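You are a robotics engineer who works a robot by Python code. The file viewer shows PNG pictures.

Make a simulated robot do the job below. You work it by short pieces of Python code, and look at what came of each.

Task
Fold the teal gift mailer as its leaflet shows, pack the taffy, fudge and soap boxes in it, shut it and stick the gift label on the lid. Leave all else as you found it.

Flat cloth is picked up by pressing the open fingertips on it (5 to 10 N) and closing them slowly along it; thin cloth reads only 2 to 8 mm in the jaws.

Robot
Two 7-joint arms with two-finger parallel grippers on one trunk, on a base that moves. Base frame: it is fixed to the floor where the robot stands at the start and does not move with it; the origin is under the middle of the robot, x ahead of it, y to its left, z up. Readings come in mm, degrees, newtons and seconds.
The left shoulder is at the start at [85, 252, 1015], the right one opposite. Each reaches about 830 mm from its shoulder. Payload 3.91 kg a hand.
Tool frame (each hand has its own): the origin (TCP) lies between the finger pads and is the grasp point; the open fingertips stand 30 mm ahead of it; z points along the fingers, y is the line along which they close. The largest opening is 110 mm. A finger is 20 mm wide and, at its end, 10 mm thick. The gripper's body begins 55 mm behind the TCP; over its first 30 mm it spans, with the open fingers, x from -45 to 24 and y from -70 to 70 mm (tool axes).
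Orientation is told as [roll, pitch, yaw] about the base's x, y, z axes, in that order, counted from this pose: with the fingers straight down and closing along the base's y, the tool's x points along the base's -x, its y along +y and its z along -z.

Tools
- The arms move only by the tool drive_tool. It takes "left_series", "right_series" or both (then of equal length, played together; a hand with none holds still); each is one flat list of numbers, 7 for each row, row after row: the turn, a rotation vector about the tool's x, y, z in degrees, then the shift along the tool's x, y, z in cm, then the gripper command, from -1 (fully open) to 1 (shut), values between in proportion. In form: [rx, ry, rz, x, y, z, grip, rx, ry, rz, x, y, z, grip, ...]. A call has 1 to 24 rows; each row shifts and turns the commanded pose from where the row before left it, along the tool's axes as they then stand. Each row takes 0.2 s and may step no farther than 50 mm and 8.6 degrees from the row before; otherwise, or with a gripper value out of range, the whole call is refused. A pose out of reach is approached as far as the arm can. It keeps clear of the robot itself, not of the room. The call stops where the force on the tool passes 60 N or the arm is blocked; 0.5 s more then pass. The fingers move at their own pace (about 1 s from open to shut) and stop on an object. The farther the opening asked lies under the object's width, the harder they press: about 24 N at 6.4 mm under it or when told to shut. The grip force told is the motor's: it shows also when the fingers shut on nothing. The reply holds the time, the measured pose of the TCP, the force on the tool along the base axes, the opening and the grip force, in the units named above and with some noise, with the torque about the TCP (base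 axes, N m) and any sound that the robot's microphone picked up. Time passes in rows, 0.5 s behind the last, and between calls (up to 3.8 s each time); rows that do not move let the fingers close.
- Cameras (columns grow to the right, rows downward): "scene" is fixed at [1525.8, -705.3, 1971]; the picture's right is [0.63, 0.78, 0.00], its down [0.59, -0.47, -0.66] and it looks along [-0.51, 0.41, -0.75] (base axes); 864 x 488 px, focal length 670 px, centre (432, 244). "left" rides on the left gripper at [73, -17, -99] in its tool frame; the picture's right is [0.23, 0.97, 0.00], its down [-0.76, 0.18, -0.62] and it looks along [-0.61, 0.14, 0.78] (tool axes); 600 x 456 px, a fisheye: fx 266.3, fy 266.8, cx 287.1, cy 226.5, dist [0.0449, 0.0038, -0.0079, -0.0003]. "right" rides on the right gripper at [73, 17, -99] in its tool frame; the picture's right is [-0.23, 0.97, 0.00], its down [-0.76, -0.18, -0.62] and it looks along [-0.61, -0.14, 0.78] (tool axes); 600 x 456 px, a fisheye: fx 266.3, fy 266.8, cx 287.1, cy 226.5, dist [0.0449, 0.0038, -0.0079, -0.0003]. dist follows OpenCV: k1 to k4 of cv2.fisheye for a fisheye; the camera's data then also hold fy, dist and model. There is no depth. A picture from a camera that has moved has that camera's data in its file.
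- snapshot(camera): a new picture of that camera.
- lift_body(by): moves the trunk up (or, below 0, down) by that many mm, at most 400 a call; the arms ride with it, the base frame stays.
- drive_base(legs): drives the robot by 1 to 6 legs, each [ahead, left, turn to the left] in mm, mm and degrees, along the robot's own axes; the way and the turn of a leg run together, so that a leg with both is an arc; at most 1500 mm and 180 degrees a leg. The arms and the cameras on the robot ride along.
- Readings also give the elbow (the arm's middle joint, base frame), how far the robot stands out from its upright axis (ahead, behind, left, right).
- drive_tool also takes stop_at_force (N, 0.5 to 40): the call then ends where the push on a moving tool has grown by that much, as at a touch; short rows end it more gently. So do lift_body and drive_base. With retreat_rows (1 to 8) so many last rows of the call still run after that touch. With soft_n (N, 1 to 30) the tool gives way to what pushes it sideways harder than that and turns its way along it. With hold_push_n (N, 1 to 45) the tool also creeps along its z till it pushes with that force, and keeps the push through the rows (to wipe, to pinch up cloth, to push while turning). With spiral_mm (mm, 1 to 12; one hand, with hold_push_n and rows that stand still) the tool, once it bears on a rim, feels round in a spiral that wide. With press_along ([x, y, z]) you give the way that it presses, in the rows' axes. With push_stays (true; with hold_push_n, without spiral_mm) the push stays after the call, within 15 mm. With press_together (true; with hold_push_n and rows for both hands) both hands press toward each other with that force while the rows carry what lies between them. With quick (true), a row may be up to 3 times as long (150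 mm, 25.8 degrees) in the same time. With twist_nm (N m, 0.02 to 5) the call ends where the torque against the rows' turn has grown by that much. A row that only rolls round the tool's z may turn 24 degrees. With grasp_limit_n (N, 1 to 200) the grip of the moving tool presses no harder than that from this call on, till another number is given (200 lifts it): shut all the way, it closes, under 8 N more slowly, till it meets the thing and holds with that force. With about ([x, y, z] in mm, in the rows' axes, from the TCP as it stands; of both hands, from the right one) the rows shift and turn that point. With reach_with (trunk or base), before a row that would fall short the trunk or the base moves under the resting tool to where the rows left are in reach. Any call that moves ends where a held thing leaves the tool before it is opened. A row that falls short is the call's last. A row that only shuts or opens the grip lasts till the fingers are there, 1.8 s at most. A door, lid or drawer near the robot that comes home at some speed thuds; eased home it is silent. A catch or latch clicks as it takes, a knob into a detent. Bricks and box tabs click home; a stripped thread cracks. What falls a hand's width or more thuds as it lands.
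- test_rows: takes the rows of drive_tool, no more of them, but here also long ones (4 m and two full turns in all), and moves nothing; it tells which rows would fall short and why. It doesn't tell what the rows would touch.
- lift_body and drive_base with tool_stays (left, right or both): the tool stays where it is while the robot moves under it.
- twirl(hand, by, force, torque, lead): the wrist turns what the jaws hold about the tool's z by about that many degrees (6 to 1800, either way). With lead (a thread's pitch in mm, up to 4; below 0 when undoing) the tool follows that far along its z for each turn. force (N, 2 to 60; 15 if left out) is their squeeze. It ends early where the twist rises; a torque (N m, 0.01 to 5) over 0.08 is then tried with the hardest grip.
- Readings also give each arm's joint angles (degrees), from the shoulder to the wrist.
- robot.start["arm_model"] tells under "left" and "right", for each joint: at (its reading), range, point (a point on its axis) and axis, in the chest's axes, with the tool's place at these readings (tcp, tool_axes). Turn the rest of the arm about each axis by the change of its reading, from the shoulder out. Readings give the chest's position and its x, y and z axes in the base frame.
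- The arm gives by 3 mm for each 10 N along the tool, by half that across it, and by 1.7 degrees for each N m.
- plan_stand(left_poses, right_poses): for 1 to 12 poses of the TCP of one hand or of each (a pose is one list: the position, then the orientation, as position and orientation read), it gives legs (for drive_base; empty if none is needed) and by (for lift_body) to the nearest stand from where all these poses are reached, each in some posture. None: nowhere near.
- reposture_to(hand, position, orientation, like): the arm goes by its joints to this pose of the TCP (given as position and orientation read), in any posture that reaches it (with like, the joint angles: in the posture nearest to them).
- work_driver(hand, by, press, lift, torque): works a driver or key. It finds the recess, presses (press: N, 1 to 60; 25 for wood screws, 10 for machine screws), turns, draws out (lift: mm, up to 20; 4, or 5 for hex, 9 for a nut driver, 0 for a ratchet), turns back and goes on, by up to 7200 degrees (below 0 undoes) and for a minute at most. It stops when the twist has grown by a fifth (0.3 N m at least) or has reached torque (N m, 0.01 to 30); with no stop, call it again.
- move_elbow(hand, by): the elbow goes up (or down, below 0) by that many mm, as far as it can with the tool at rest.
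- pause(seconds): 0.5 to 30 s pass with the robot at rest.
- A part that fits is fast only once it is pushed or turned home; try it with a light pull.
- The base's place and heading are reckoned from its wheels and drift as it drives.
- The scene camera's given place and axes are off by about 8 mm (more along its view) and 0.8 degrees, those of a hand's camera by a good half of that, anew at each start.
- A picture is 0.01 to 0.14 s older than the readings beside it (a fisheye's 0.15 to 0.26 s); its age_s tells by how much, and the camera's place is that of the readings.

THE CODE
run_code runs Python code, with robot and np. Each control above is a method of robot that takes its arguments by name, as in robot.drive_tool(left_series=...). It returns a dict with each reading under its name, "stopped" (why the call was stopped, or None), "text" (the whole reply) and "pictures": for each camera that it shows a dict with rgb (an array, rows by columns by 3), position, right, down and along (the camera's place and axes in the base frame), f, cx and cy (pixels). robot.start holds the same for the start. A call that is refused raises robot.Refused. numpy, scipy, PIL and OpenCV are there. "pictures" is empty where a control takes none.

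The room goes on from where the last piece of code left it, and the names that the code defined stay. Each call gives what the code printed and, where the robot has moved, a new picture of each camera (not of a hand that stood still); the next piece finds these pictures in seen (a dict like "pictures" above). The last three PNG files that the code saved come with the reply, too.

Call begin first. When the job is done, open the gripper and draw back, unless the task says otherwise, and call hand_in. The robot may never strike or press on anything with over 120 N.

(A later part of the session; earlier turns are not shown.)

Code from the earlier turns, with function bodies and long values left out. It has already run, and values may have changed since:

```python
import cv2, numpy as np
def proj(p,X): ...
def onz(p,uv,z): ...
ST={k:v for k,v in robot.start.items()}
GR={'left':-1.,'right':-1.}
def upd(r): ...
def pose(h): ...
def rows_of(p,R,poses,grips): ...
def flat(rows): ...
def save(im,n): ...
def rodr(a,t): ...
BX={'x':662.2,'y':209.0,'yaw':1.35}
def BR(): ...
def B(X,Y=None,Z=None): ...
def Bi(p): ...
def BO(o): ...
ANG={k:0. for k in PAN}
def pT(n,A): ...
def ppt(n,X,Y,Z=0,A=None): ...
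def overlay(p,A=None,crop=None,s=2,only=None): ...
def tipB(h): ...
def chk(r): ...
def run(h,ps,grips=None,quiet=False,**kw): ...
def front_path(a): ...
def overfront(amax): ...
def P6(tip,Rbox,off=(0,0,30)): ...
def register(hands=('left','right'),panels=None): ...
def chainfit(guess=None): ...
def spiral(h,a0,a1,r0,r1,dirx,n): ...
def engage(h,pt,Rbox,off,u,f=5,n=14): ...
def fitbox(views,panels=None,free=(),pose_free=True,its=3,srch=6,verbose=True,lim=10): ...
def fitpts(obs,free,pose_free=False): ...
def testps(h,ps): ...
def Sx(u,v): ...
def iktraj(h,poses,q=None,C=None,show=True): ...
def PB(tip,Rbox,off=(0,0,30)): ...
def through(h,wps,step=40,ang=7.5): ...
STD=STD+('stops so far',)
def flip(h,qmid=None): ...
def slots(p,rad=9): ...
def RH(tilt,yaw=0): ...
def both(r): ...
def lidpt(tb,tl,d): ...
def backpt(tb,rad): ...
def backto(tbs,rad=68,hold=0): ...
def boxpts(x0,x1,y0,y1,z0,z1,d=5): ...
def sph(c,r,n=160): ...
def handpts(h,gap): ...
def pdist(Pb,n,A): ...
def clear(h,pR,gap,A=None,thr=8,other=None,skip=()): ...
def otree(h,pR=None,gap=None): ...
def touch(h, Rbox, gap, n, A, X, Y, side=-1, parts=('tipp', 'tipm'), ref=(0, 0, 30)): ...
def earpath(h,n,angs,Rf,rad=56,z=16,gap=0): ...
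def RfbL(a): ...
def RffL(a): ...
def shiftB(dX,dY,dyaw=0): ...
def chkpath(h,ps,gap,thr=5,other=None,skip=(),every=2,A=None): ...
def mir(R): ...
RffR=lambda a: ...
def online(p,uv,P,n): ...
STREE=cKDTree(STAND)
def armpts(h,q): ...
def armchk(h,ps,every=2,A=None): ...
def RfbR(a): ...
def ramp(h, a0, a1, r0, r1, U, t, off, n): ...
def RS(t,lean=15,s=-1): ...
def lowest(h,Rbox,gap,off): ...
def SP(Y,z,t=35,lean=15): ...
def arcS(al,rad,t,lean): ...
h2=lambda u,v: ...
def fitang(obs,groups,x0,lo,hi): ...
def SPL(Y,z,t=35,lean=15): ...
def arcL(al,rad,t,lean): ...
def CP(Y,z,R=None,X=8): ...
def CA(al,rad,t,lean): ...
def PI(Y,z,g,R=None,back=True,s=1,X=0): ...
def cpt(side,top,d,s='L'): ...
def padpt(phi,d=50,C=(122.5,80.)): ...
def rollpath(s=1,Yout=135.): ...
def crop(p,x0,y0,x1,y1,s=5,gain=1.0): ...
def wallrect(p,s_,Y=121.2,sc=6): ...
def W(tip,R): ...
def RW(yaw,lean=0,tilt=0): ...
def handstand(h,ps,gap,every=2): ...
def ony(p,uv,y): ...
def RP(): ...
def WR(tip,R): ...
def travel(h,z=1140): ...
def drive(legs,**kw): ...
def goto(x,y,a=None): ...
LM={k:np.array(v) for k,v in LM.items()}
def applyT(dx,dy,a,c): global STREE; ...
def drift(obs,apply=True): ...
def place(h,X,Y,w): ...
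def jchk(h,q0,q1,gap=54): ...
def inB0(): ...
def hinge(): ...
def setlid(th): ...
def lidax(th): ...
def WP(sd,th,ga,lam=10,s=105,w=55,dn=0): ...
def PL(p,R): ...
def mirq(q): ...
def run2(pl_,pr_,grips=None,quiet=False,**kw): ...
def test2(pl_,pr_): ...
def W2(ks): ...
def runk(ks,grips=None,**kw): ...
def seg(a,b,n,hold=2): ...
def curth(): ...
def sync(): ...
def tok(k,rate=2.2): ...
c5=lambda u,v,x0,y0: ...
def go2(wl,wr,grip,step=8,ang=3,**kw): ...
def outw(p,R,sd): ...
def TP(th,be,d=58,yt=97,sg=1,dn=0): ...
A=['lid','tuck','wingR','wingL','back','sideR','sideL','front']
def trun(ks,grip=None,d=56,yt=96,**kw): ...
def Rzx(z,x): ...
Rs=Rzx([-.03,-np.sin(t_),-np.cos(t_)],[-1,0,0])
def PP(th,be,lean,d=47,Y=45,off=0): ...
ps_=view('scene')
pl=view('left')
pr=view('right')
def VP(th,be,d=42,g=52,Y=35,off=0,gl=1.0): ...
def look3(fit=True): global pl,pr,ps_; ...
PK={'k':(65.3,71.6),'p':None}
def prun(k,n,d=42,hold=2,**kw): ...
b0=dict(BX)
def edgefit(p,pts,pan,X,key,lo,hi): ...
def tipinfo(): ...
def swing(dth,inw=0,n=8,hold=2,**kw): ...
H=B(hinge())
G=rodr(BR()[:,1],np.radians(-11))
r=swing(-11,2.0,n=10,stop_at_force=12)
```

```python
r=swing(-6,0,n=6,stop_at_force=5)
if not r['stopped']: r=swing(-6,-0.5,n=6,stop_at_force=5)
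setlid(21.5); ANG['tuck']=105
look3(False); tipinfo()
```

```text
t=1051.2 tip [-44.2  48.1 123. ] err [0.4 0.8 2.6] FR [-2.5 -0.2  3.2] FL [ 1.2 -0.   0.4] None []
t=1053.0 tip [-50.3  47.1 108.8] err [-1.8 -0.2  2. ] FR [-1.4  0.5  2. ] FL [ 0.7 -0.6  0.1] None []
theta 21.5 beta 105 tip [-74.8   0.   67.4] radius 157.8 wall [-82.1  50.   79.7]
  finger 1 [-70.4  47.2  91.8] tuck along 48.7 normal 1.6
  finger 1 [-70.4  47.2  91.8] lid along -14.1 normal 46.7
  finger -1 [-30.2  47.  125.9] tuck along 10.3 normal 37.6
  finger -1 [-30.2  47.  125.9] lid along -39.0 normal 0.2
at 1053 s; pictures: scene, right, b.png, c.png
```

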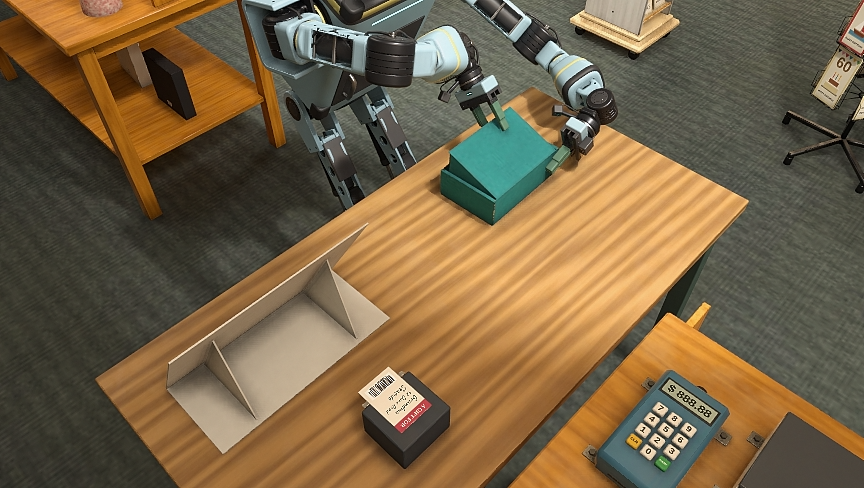

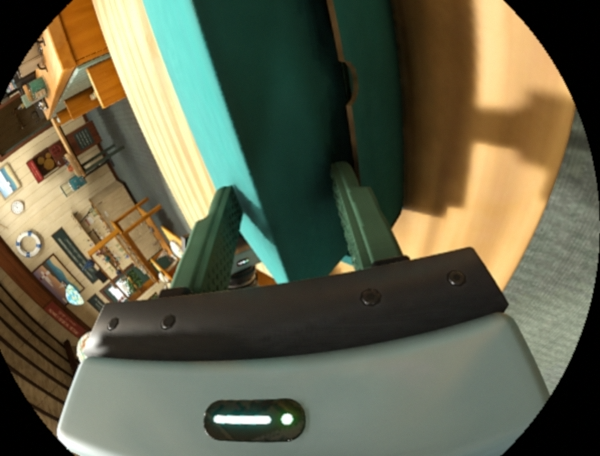

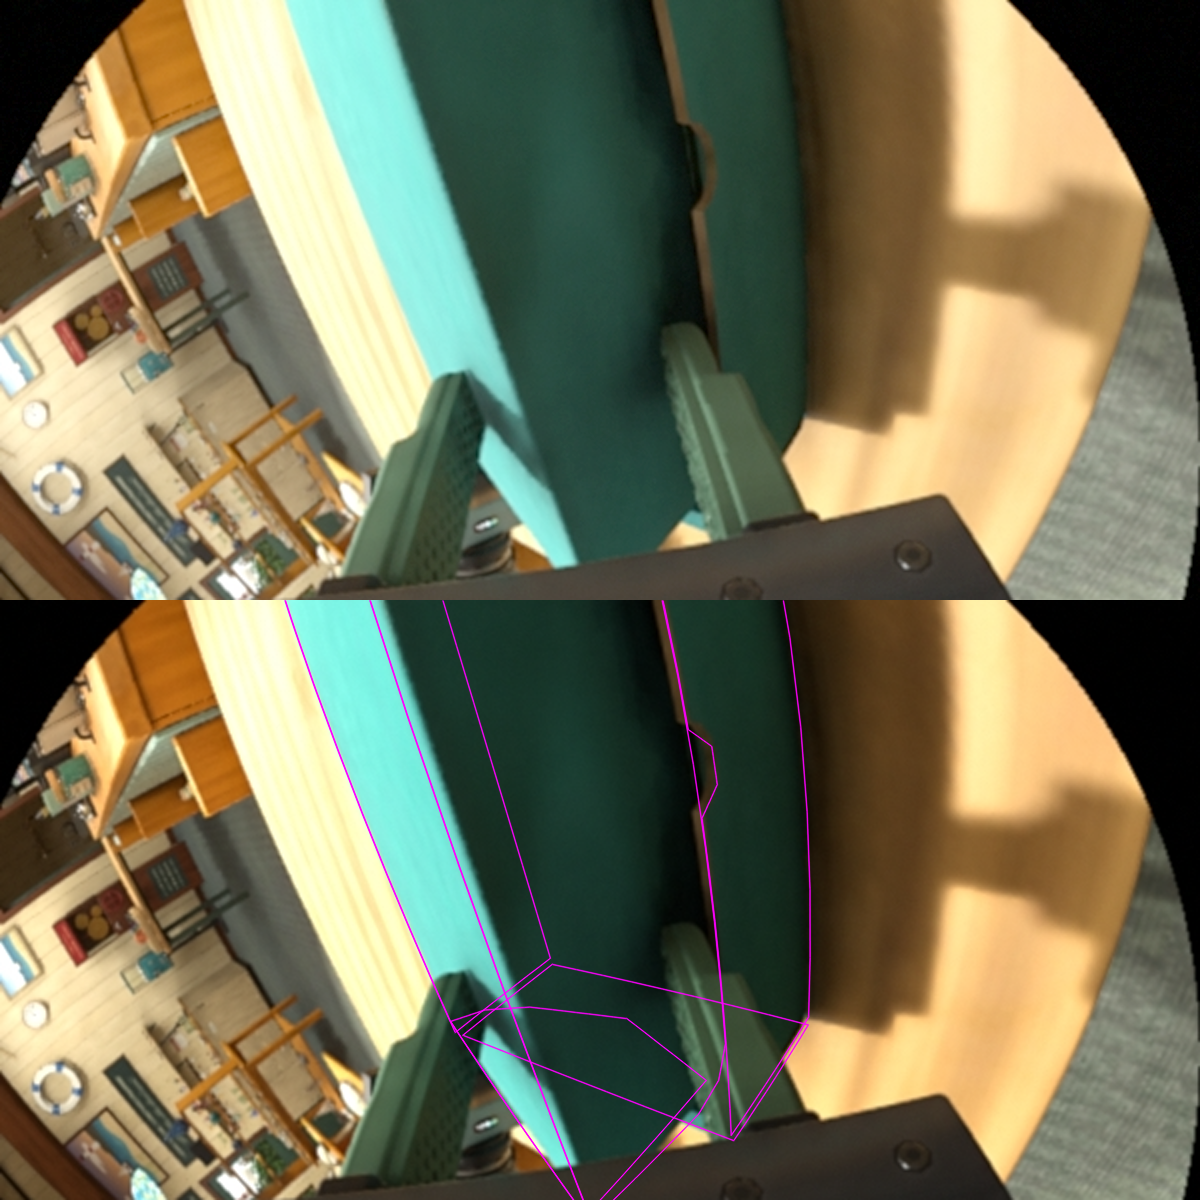

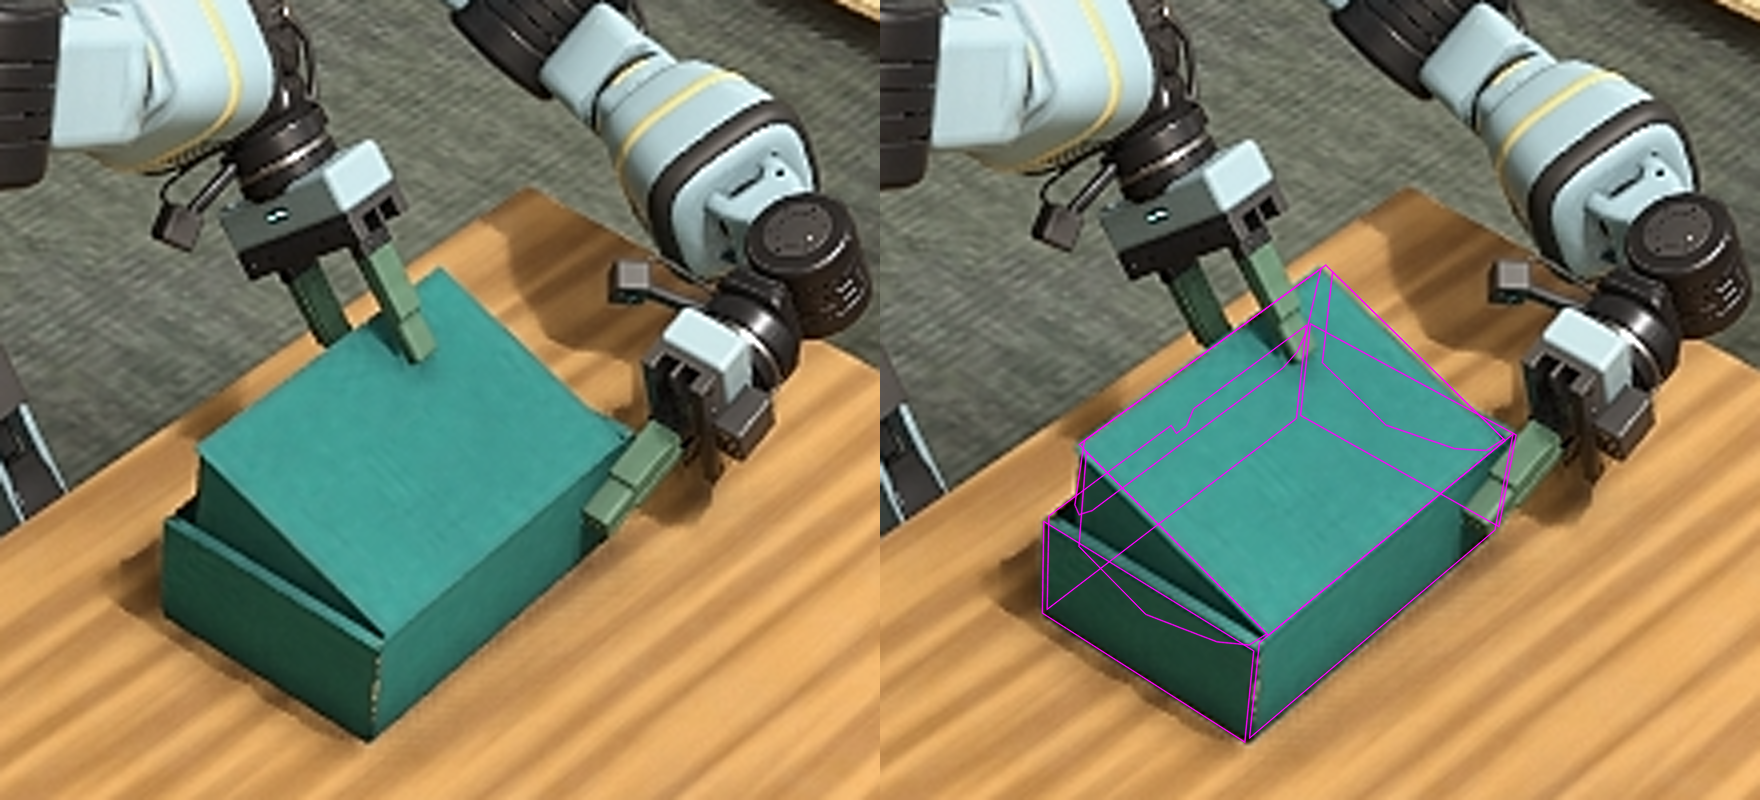

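```python
def pivot(dl,dth,n=12,hold=2,**kw):
    p0,R0=PK['p'] or pose('right'); H=B(hinge()); ax=BR()[:,1]; ps=[]
    Q=p0+R0@[0,-26,30]
    for u in np.linspace(0,1,n+1)[1:]:
        G=rodr(ax,np.radians(dth*u)); Qn=H+G@(Q-H); Rn=rodr(ax,np.radians(dl*u))@R0; ps.append((Qn-Rn@[0,-26,30],Rn))
    ps+=[ps[-1]]*hold
    print('near finger',[Bi(p+R@[0,26,30])[[0,2]].round().tolist() for p,R in ps[::3]],'far',Bi(ps[-1][0]+ps[-1][1]@[0,-26,30]).round(1))
    r=upd(robot.drive_tool(right_series=flat(rows_of(p0,R0,ps,GR['right'])),**kw)); chk(r)
    PK['p']=None if r['stopped'] else ps[-1]
    print('t=%.1f'%r['time_s'],'tip',tipB('right').round(1),'err',(BR().T@(pose('right')[0]-ps[-1][0])).round(1),'FR',(BR().T@r.get('right_mean force',r['right_contact_force'])).round(1),'FL',(BR().T@r['left_contact_force']).round(1),r['stopped'],[l for l in r['text'].split('\n') if not l.startswith(STD)])
    return r
r=pivot(16,-1,n=8,stop_at_force=8)
if not r['stopped']: r=pivot(18,-5,n=10,stop_at_force=10)
setlid(15.5); ANG['tuck']=96
look3(False); tipinfo()
```

```text
near finger [[-69.0, 91.0], [-73.0, 95.0], [-76.0, 99.0], [-77.0, 100.0]] far [-29.4  46.9 121.9]
t=1055.2 tip [-54.   47.2 111.3] err [-1.1 -0.2  0.2] FR [0.3 0.4 2.5] FL [-0.4 -0.1 -0.2] None []
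near finger [[-78.0, 101.0], [-80.0, 102.0], [-82.0, 104.0], [-84.0, 106.0]] far [-32.5  46.9 112. ]
t=1057.8 tip [-58.2  49.3 109.1] err [-0.   2.   0.1] FR [ 0.4 -0.2  2.8] FL [-0.3 -0.1  0.5] None []
theta 15.5 beta 96 tip [-83.9   0.   52. ] radius 168.9 wall [-82.1  50.   79.7]
  finger 1 [-84.   49.4 106. ] tuck along 20.2 normal -9.0
  finger 1 [-84.   49.4 106. ] lid along 6.8 normal 21.1
  finger -1 [-32.4  49.2 112.2] tuck along 5.7 normal 40.8
  finger -1 [-32.4  49.2 112.2] lid along -41.2 normal 1.4
at 1058 s; pictures: scene, right, b.png, c.png
```

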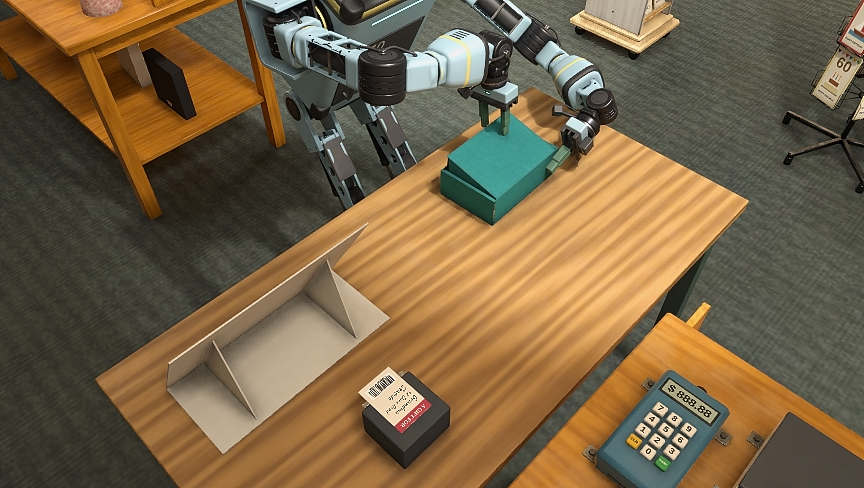

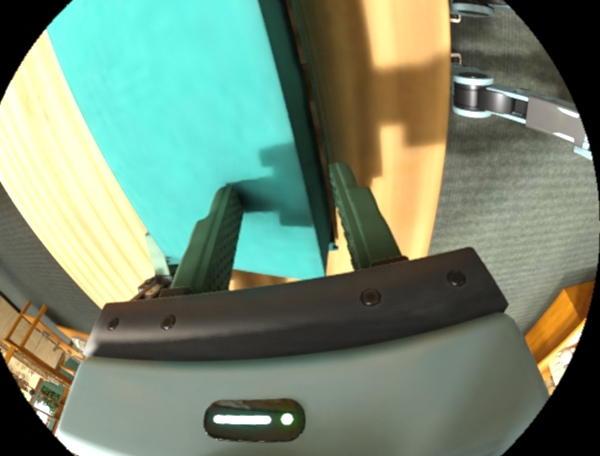

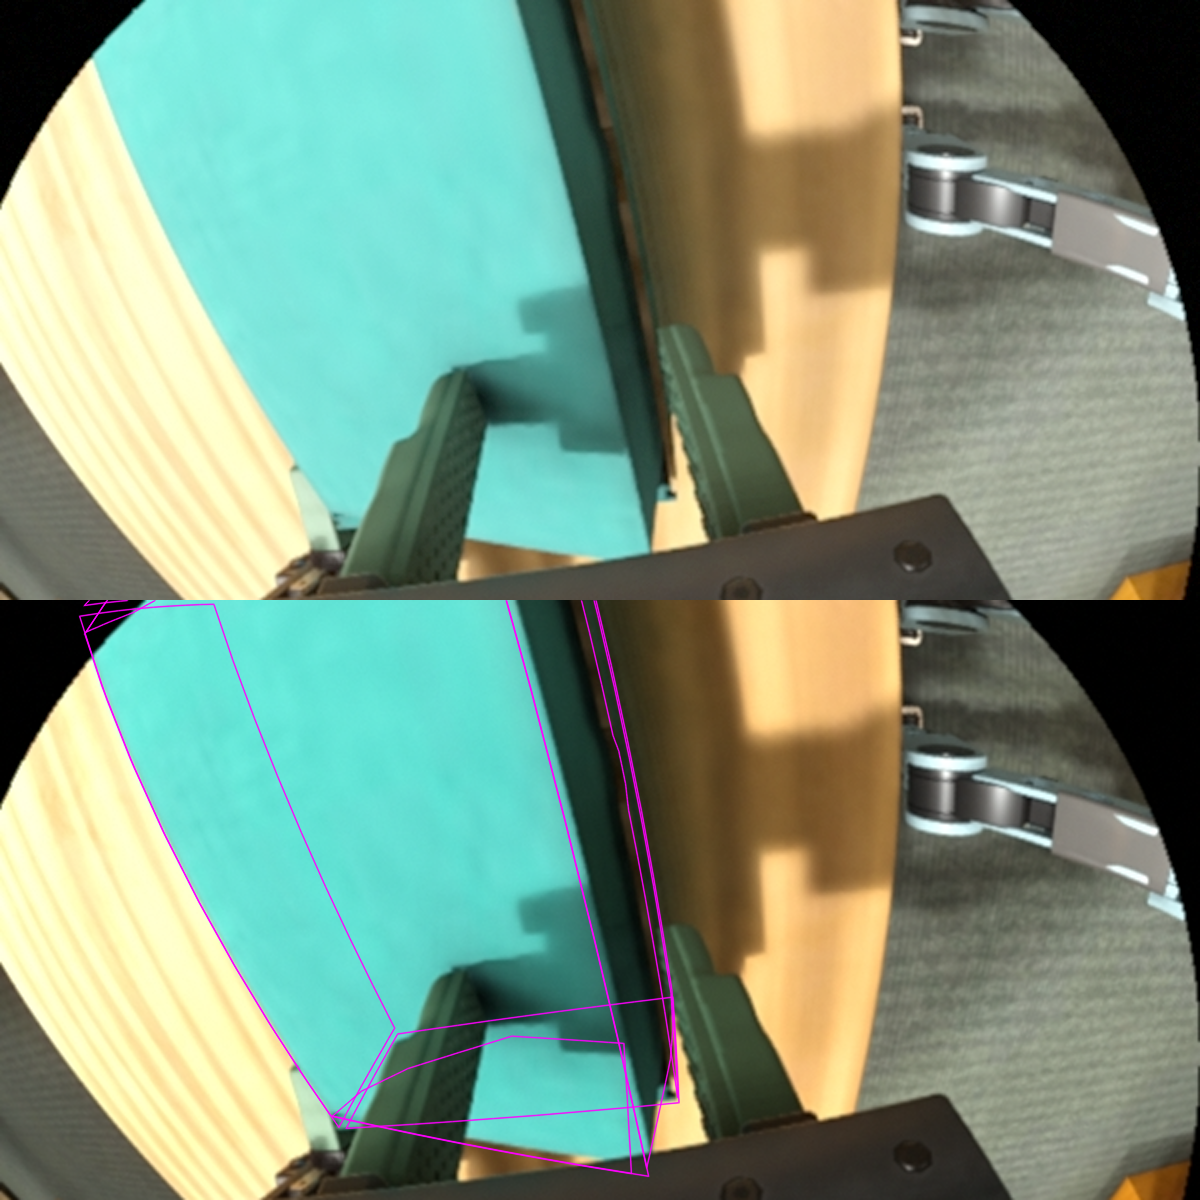

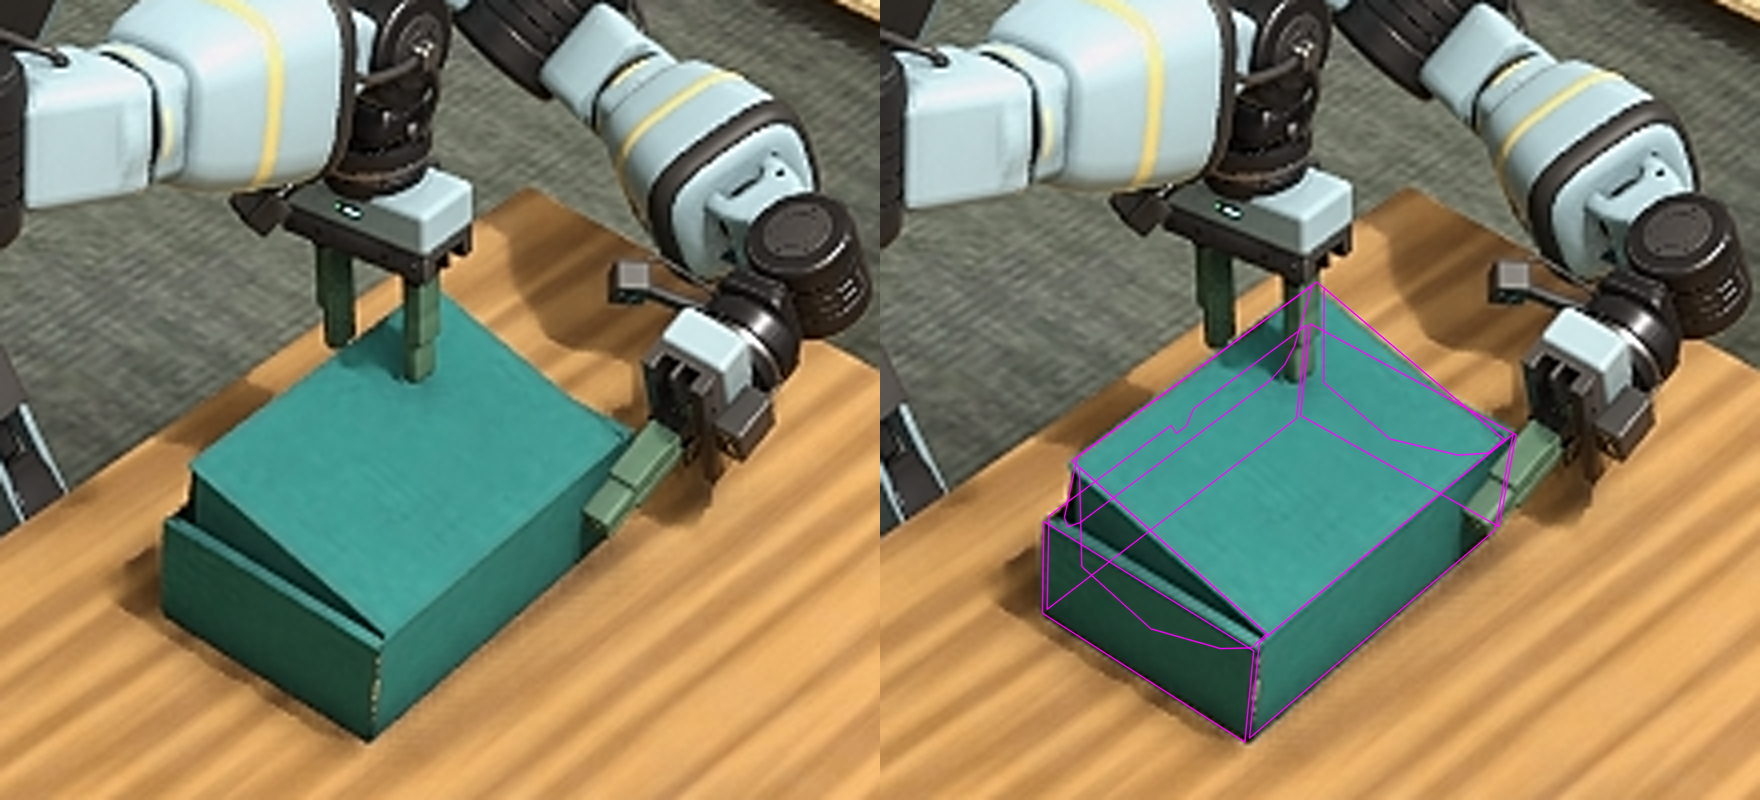

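```python
r=pivot(7,-8,n=8,stop_at_force=8)
if not r['stopped']: r=pivot(0,-5.5,n=7,stop_at_force=8)
setlid(1.5); ANG['tuck']=89
look3(False); tipinfo()
```

```text
near finger [[-85.0, 105.0], [-86.0, 101.0], [-87.0, 97.0], [-88.0, 96.0]] far [-35.6  46.9  95.7]
t=1060.0 tip [-62.8  47.1  96.6] err [-1.5 -0.   0.7] FR [ 0.1 -0.8  2. ] FL [-0.2  0.9 -0.2] None []
near finger [[-88.0, 95.0], [-88.0, 90.0], [-88.0, 85.0]] far [-36.3  46.9  84.4]
t=1062.1 tip [-61.8  46.9  84.8] err [ 0.4 -0.4  0.2] FR [-0.4 -0.   0.2] FL [ 0.2 -0.9  0.4] None []
theta 1.5 beta 89 tip [-80.7   0.   12.5] radius 177.2 wall [-82.1  50.   79.7]
  finger 1 [-87.8  47.1  84.9] tuck along 1.5 normal -10.2
  finger 1 [-87.8  47.1  84.9] lid along 10.2 normal 1.3
  finger -1 [-35.9  46.7  84.7] tuck along -0.6 normal 41.7
  finger -1 [-35.9  46.7  84.7] lid along -41.7 normal 0.1
at 1062 s; pictures: scene, right, b.png, c.png
```

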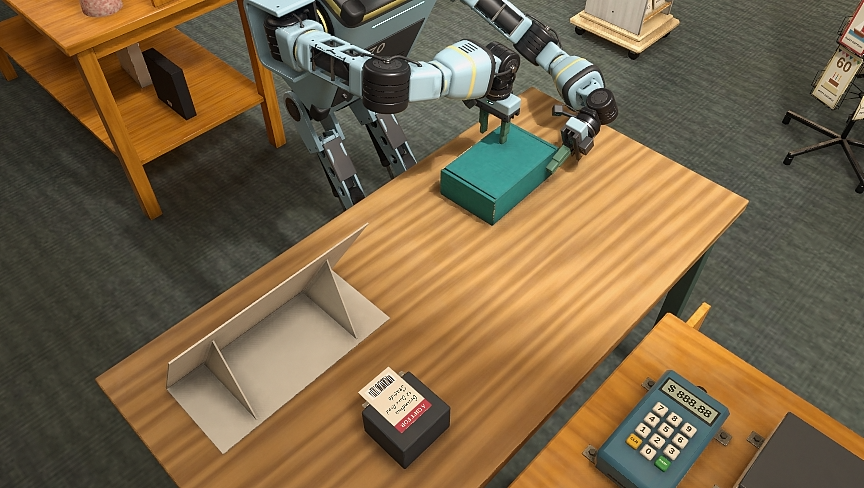

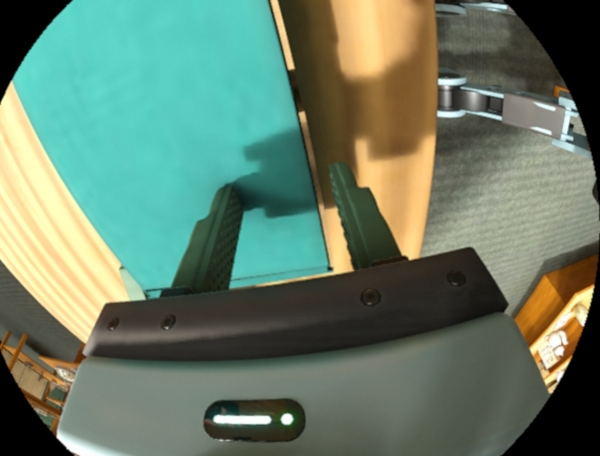

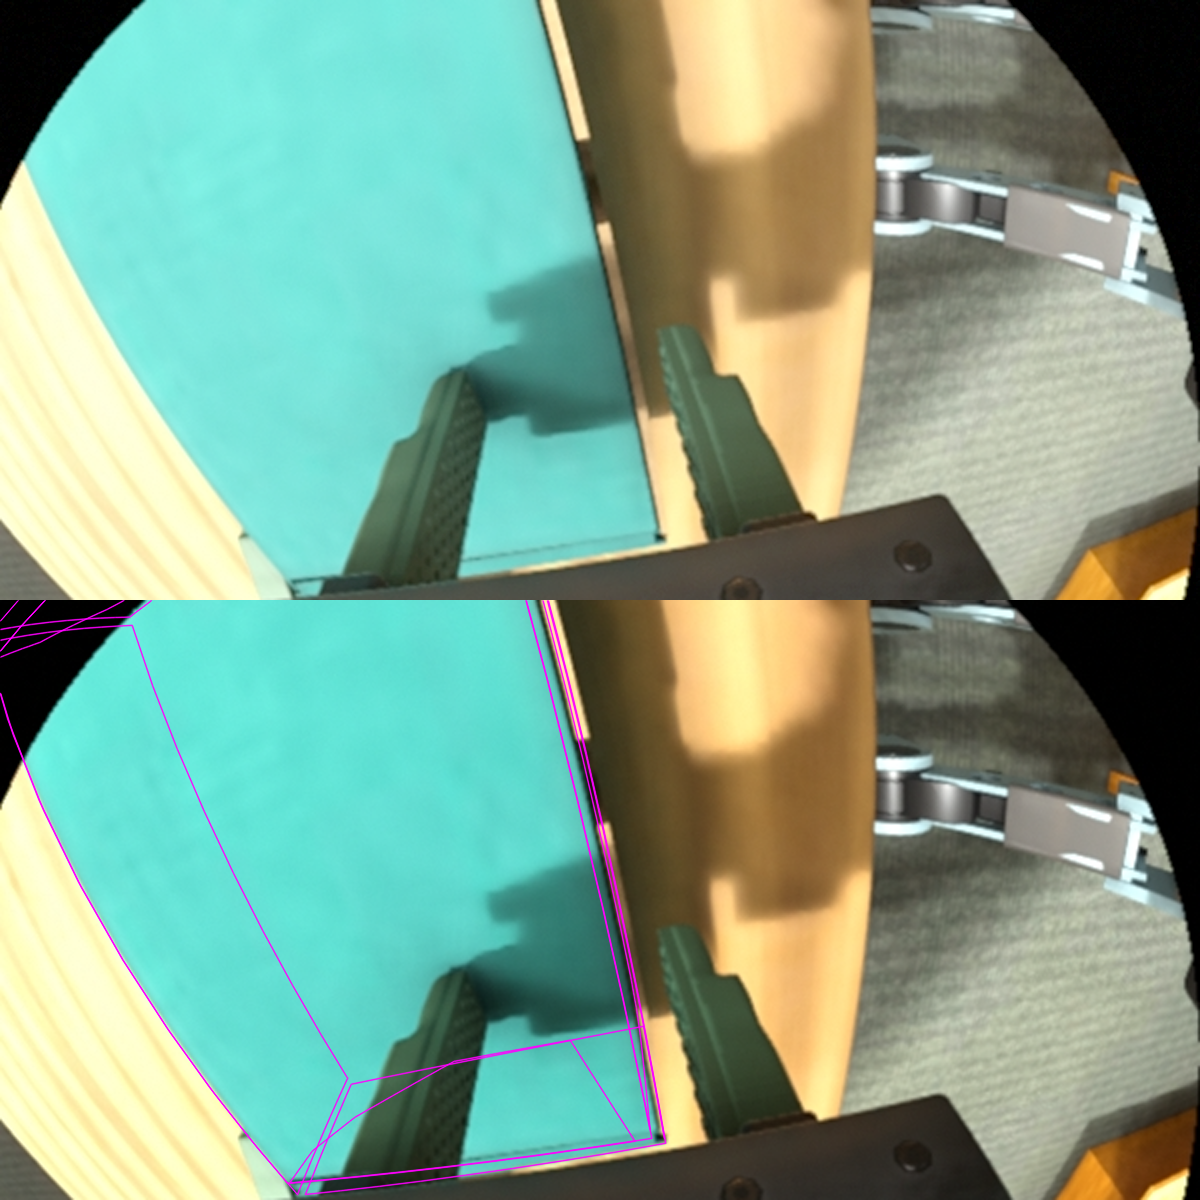

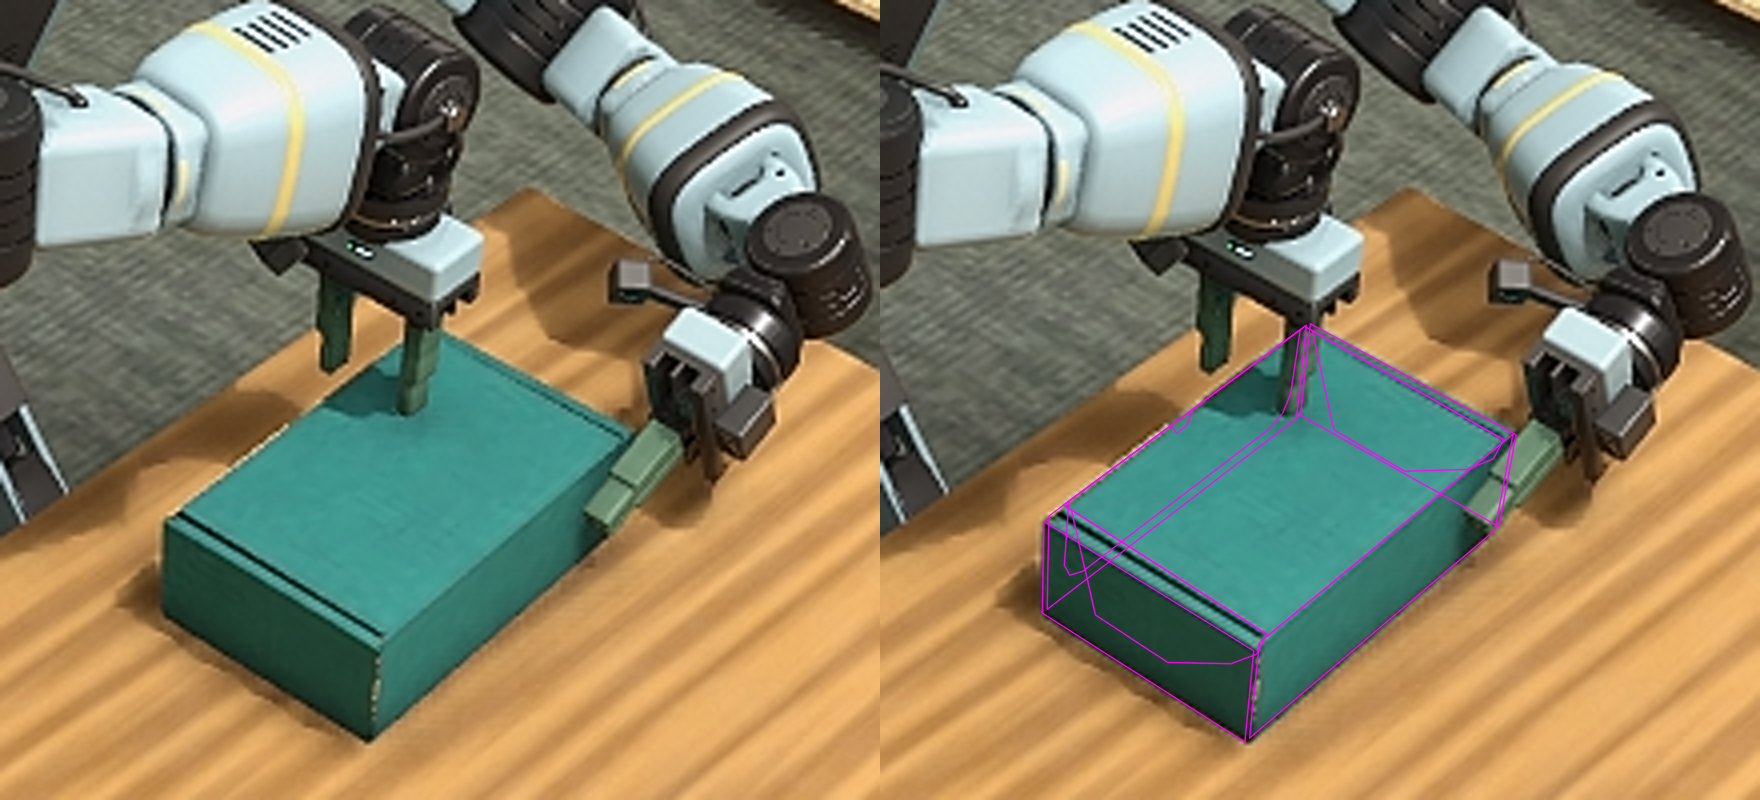

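```python
r=pivot(0,-2.4,n=8,stop_at_force=6)
print(r['text'])
p,R=pose('right')
r=run('right',through('right',[(p+[0,0,12],R)],step=3))
r=run('right',through('right',[(p+[0,0,70],R)],step=20))
r=run('left',through('left',[PB([115,110,60],Rs),PB([100,190,90],Rs)],step=15),stop_at_force=8)
setlid(0); ANG['tuck']=89
look3(False); save(crop(pl,0,0,600,300,2,1.5),'a.png')
```

```text
near finger [[-88.0, 84.0], [-88.0, 82.0], [-88.0, 80.0], [-88.0, 80.0]] far [-36.4  46.9  79.4]
t=1064.3 tip [-62.4  47.2  80.8] err [-0.2 -0.   1.2] FR [0.1 0.  1.9] FL [-0.4  0.8 -0.1] None []
time_s: 1064.3
left_position: [685.1, 339.4, 855.5]
left_orientation: [-65.9, 0.9, 9.4]
left_contact_force: [-0.5, 0.7, -0.1]
left_mean force: [0.3, 0.08, -0.19]
left_moment: [0.02, -0.02, -0.01]
left_finger_gap: 0.1
left_grip_force: 18.9
left_joint angles: [75.8, 26.0, -44.9, 63.4, 111.0, -70.5, 12.0]
left_elbow: [352.2, 560.1, 943.5]
right_position: [541.1, 252.8, 910.8]
right_orientation: [0.1, -0.2, 100.9]
right_contact_force: [-0.1, -0.3, 2.2]
right_mean force: [0.08, 0.04, 1.93]
right_moment: [0.01, -0.11, -0.03]
right_finger_gap: 51.9
right_grip_force: 0.0
right_joint angles: [122.7, 4.9, -101.8, 91.5, 95.4, -78.5, -7.0]
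right_elbow: [533.4, -49.9, 1158.9]
right joints allow a turn about the tool's z of: [180.0, -160.0]
trunk travel left (down, up): [-399.0, 116.0]
robot x, y, heading: [103.0, 141.3, 8.6]
stands out: [650.0, 292.0, 458.0, 318.0]
chest position: [148.7, 145.7, 1141.9]
chest axes: [[0.8801, 0.1324, -0.4559], [-0.1488, 0.9889, 0.0], [0.4508, 0.0678, 0.89]]
stops so far: 1, the hardest at 78 N
t=1065.4 | R tipB=[-63.46  46.83  92.5 ] o=[ 0.4  -0.2  89.72] F=[-0.7, 0.6, -0.5] M=[0.03, 0.0, -0.02] gap=51.9 gf=0.0
t=1066.5 | R tipB=[-60.39  47.66 148.7 ] o=[ 0.3  -0.2  89.72] F=[-0.1, 0.1, 0.5] M=[-0.01, 0.0, 0.02] gap=51.9 gf=0.0
t=1072.2 | L tipB=[ 99.64 191.21  91.4 ] o=[-66.     0.7   -1.58] F=[-0.4, -0.8, 0.6] M=[-0.01, -0.02, -0.05] gap=0.1 gf=19.2
at 1072 s; pictures: scene, right, left, b.png, c.png, a.png
```

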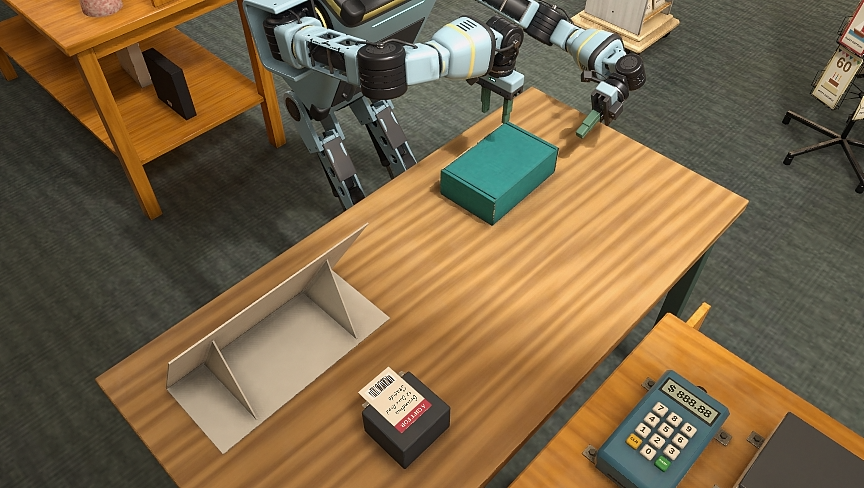

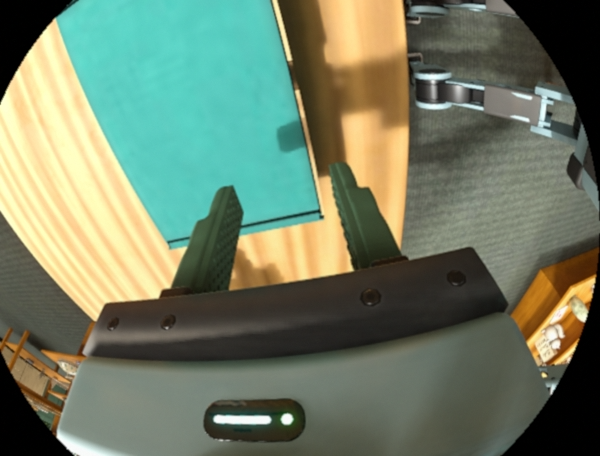

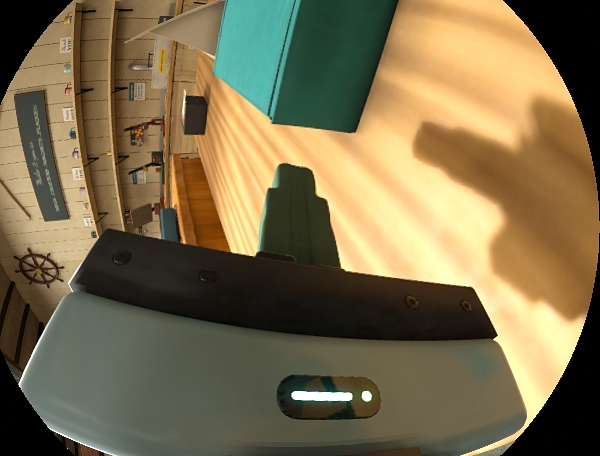

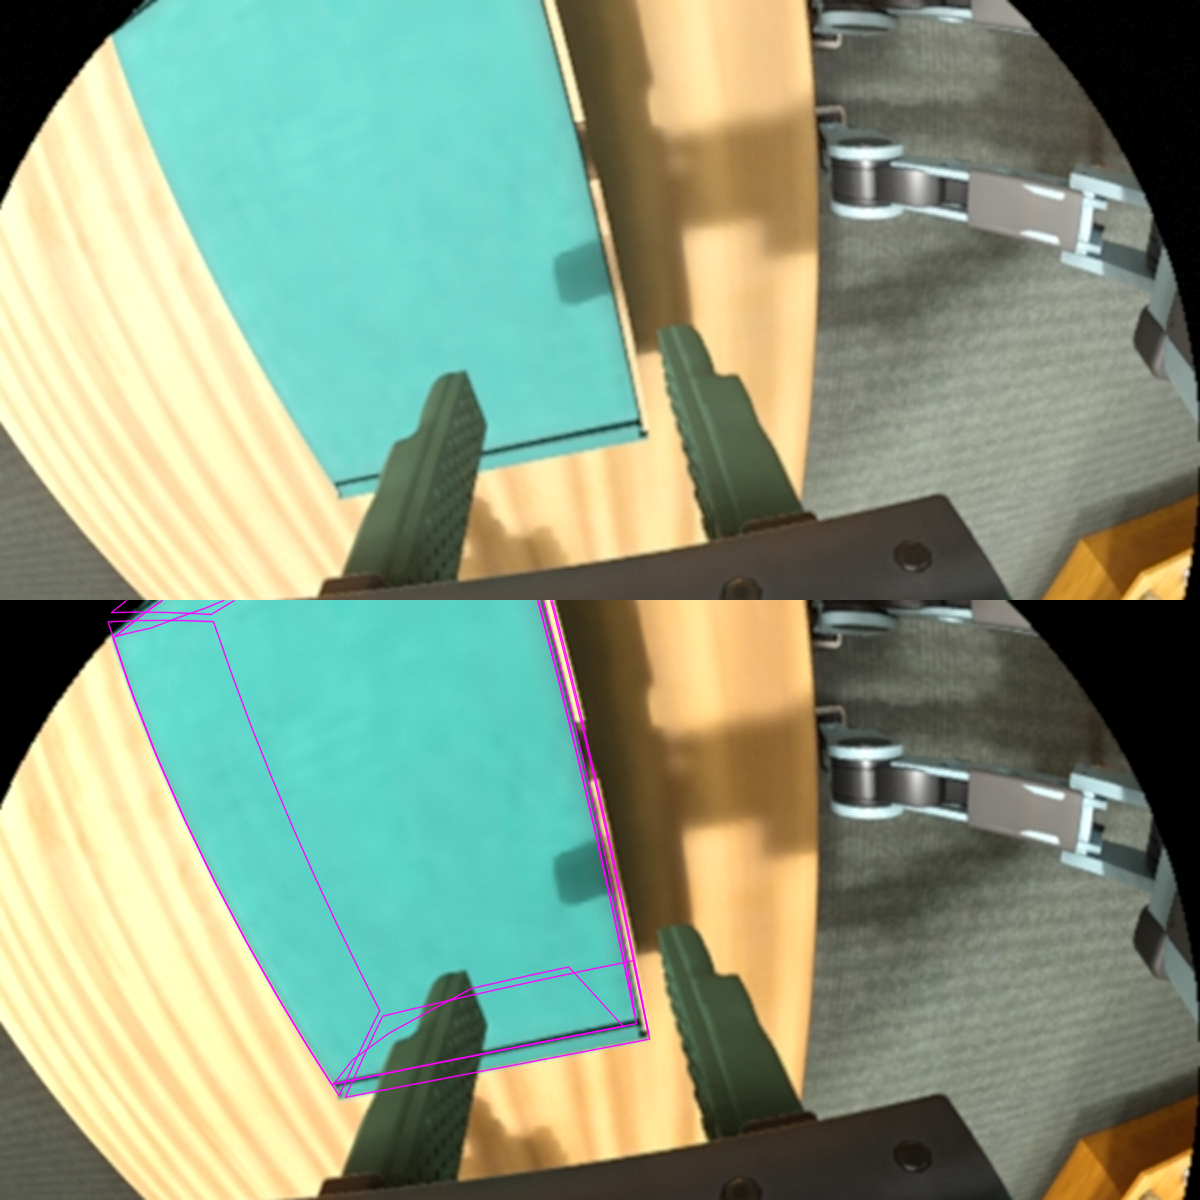

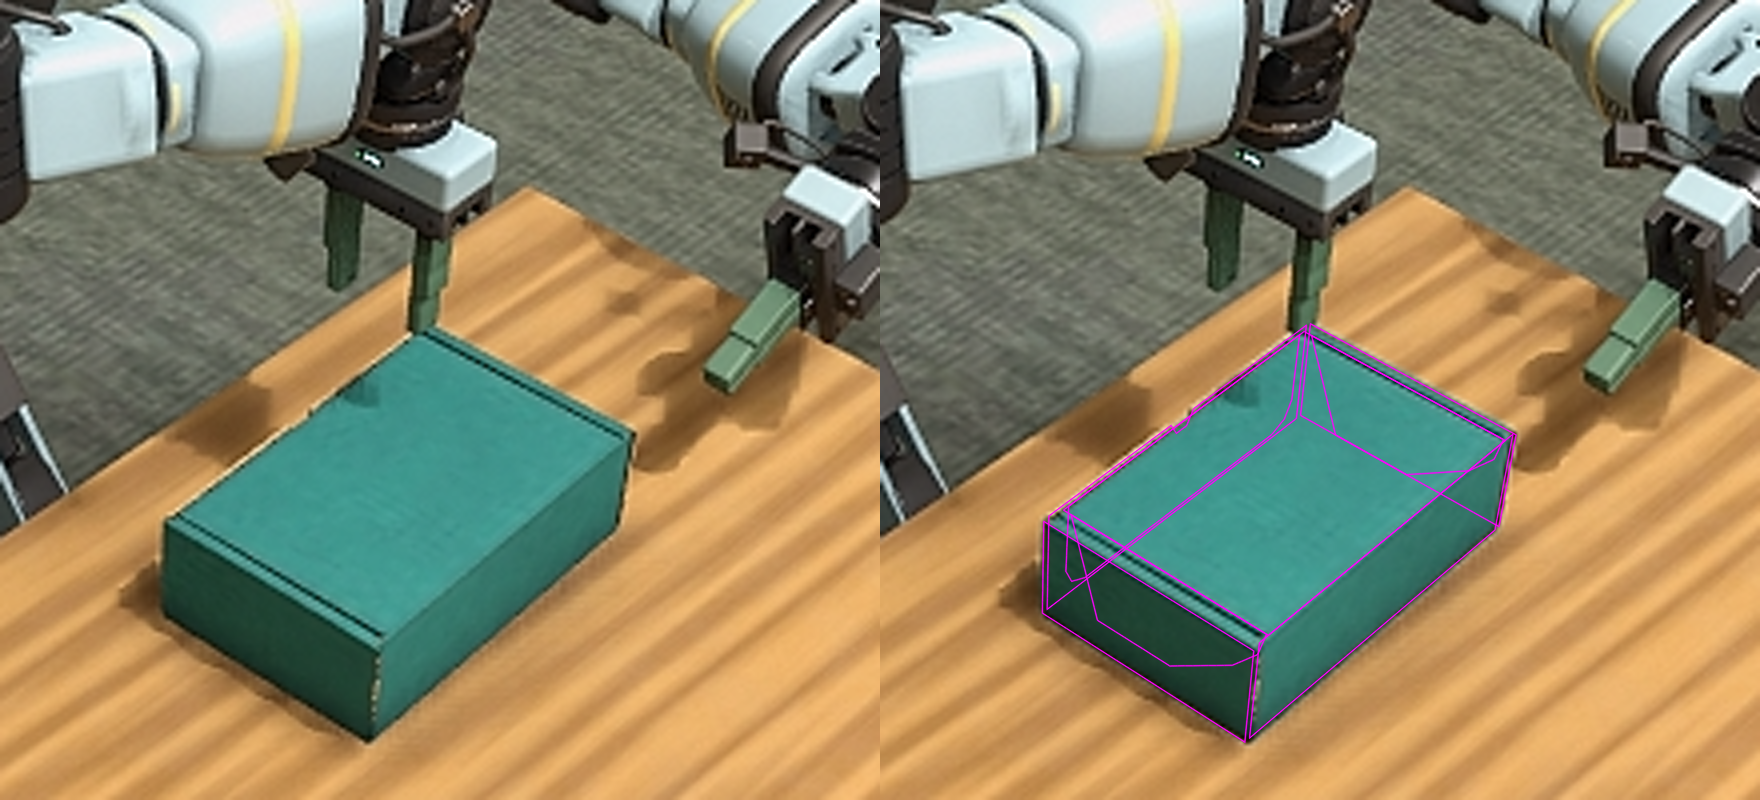

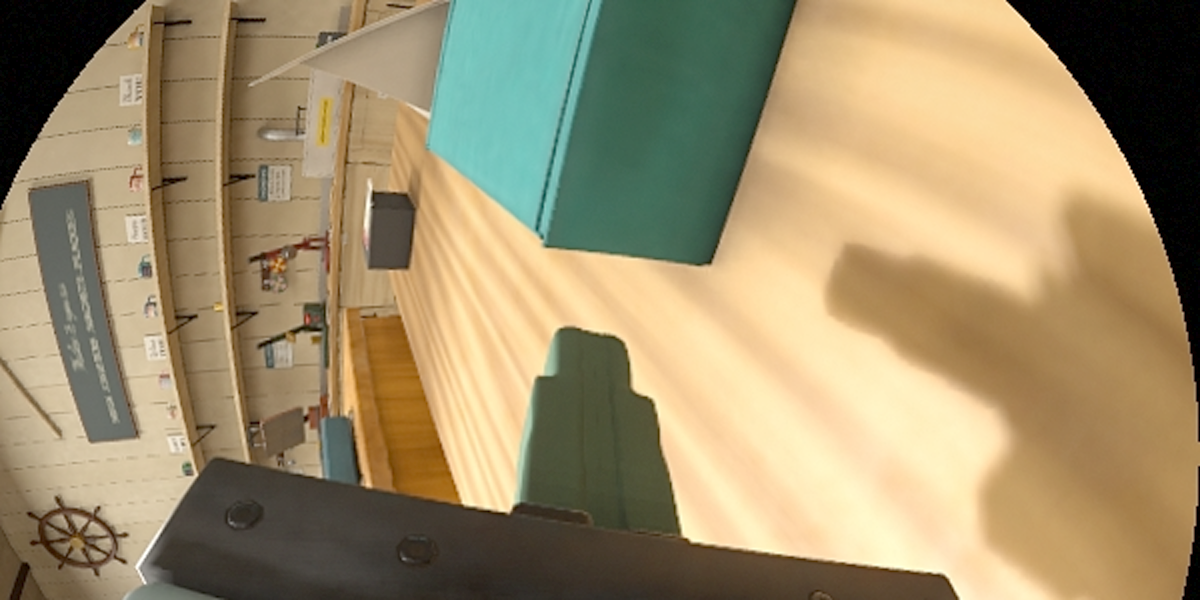

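```python
fitbox([ps_,pr],panels=['lid','back','sideR','sideL','front'],free=(),srch=4,lim=6)
print('table',[Bi(onz(ps_,uv,800)).round() for uv in((96,378),(533,88),(749,201))])
print({k:Bi(v).round().tolist() for k,v in LM.items()})
print(Bi([*ST['robot x, y, heading'][:2],800]))
save(crop(ps_,340,350,470,480,8),'a.png')
```

```text
fit {'x': 612.84, 'y': 219.62, 'yaw': 11.03} {} n [168, 74] med 0.39
table [array([-230., -990.,    0.]), array([-182.,  385.,    0.]), array([501., 372.,   0.])]
{'sBR': [-104.0, -907.0, 2.0], 'sBL': [-95.0, -485.0, 2.0], 'sTL': [53.0, -489.0, 264.0], 'sTR': [49.0, -911.0, 270.0], 'pRR': [87.0, -911.0, 2.0], 'pRL': [98.0, -489.0, 2.0], 'legR': [-179.0, -912.0, -800.0], 'legL': [-141.0, 283.0, -800.0], 'soap': [216.0, -847.0, 20.0], 'tNR': [-226.0, -985.0, 0.0], 'disp': [293.0, -647.0, 0.0], 'labFL': [213.0, -600.0, 74.0], 'labFR': [211.0, -677.0, 75.0], 'labRR': [324.0, -683.0, 76.0]}
[-515.41   20.65    0.  ]
at 1072 s; pictures: a.png
```

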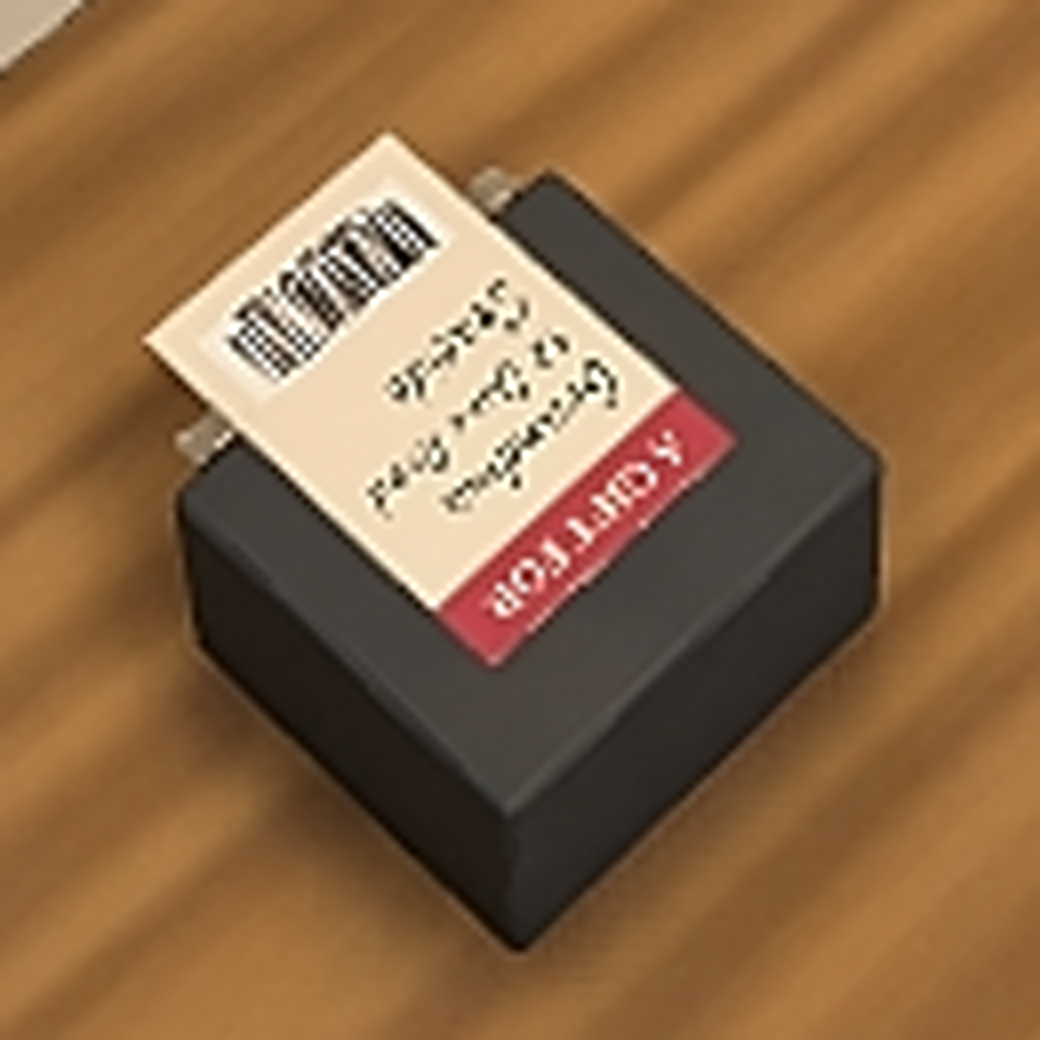

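```python
S=Bi(STREE.data); print(S.min(0),S.max(0),len(S))
im=np.full((600,700,3),255,np.uint8)
for q in S: cv2.circle(im,(int(-q[1]-400),int(450-q[0])),1,(int(min(255,max(0,q[2]))),0,255-int(min(255,max(0,q[2])))),-1)
for k in('labFL','labFR','labRR'): q=Bi(LM[k]); cv2.circle(im,(int(-q[1]-400),int(450-q[0])),4,(0,160,0),-1)
save(im,'a.png')
```

```text
[-104.9 -910.7    1. ] [  52.87 -484.59  269.65] 1440
at 1072 s; pictures: a.png
```

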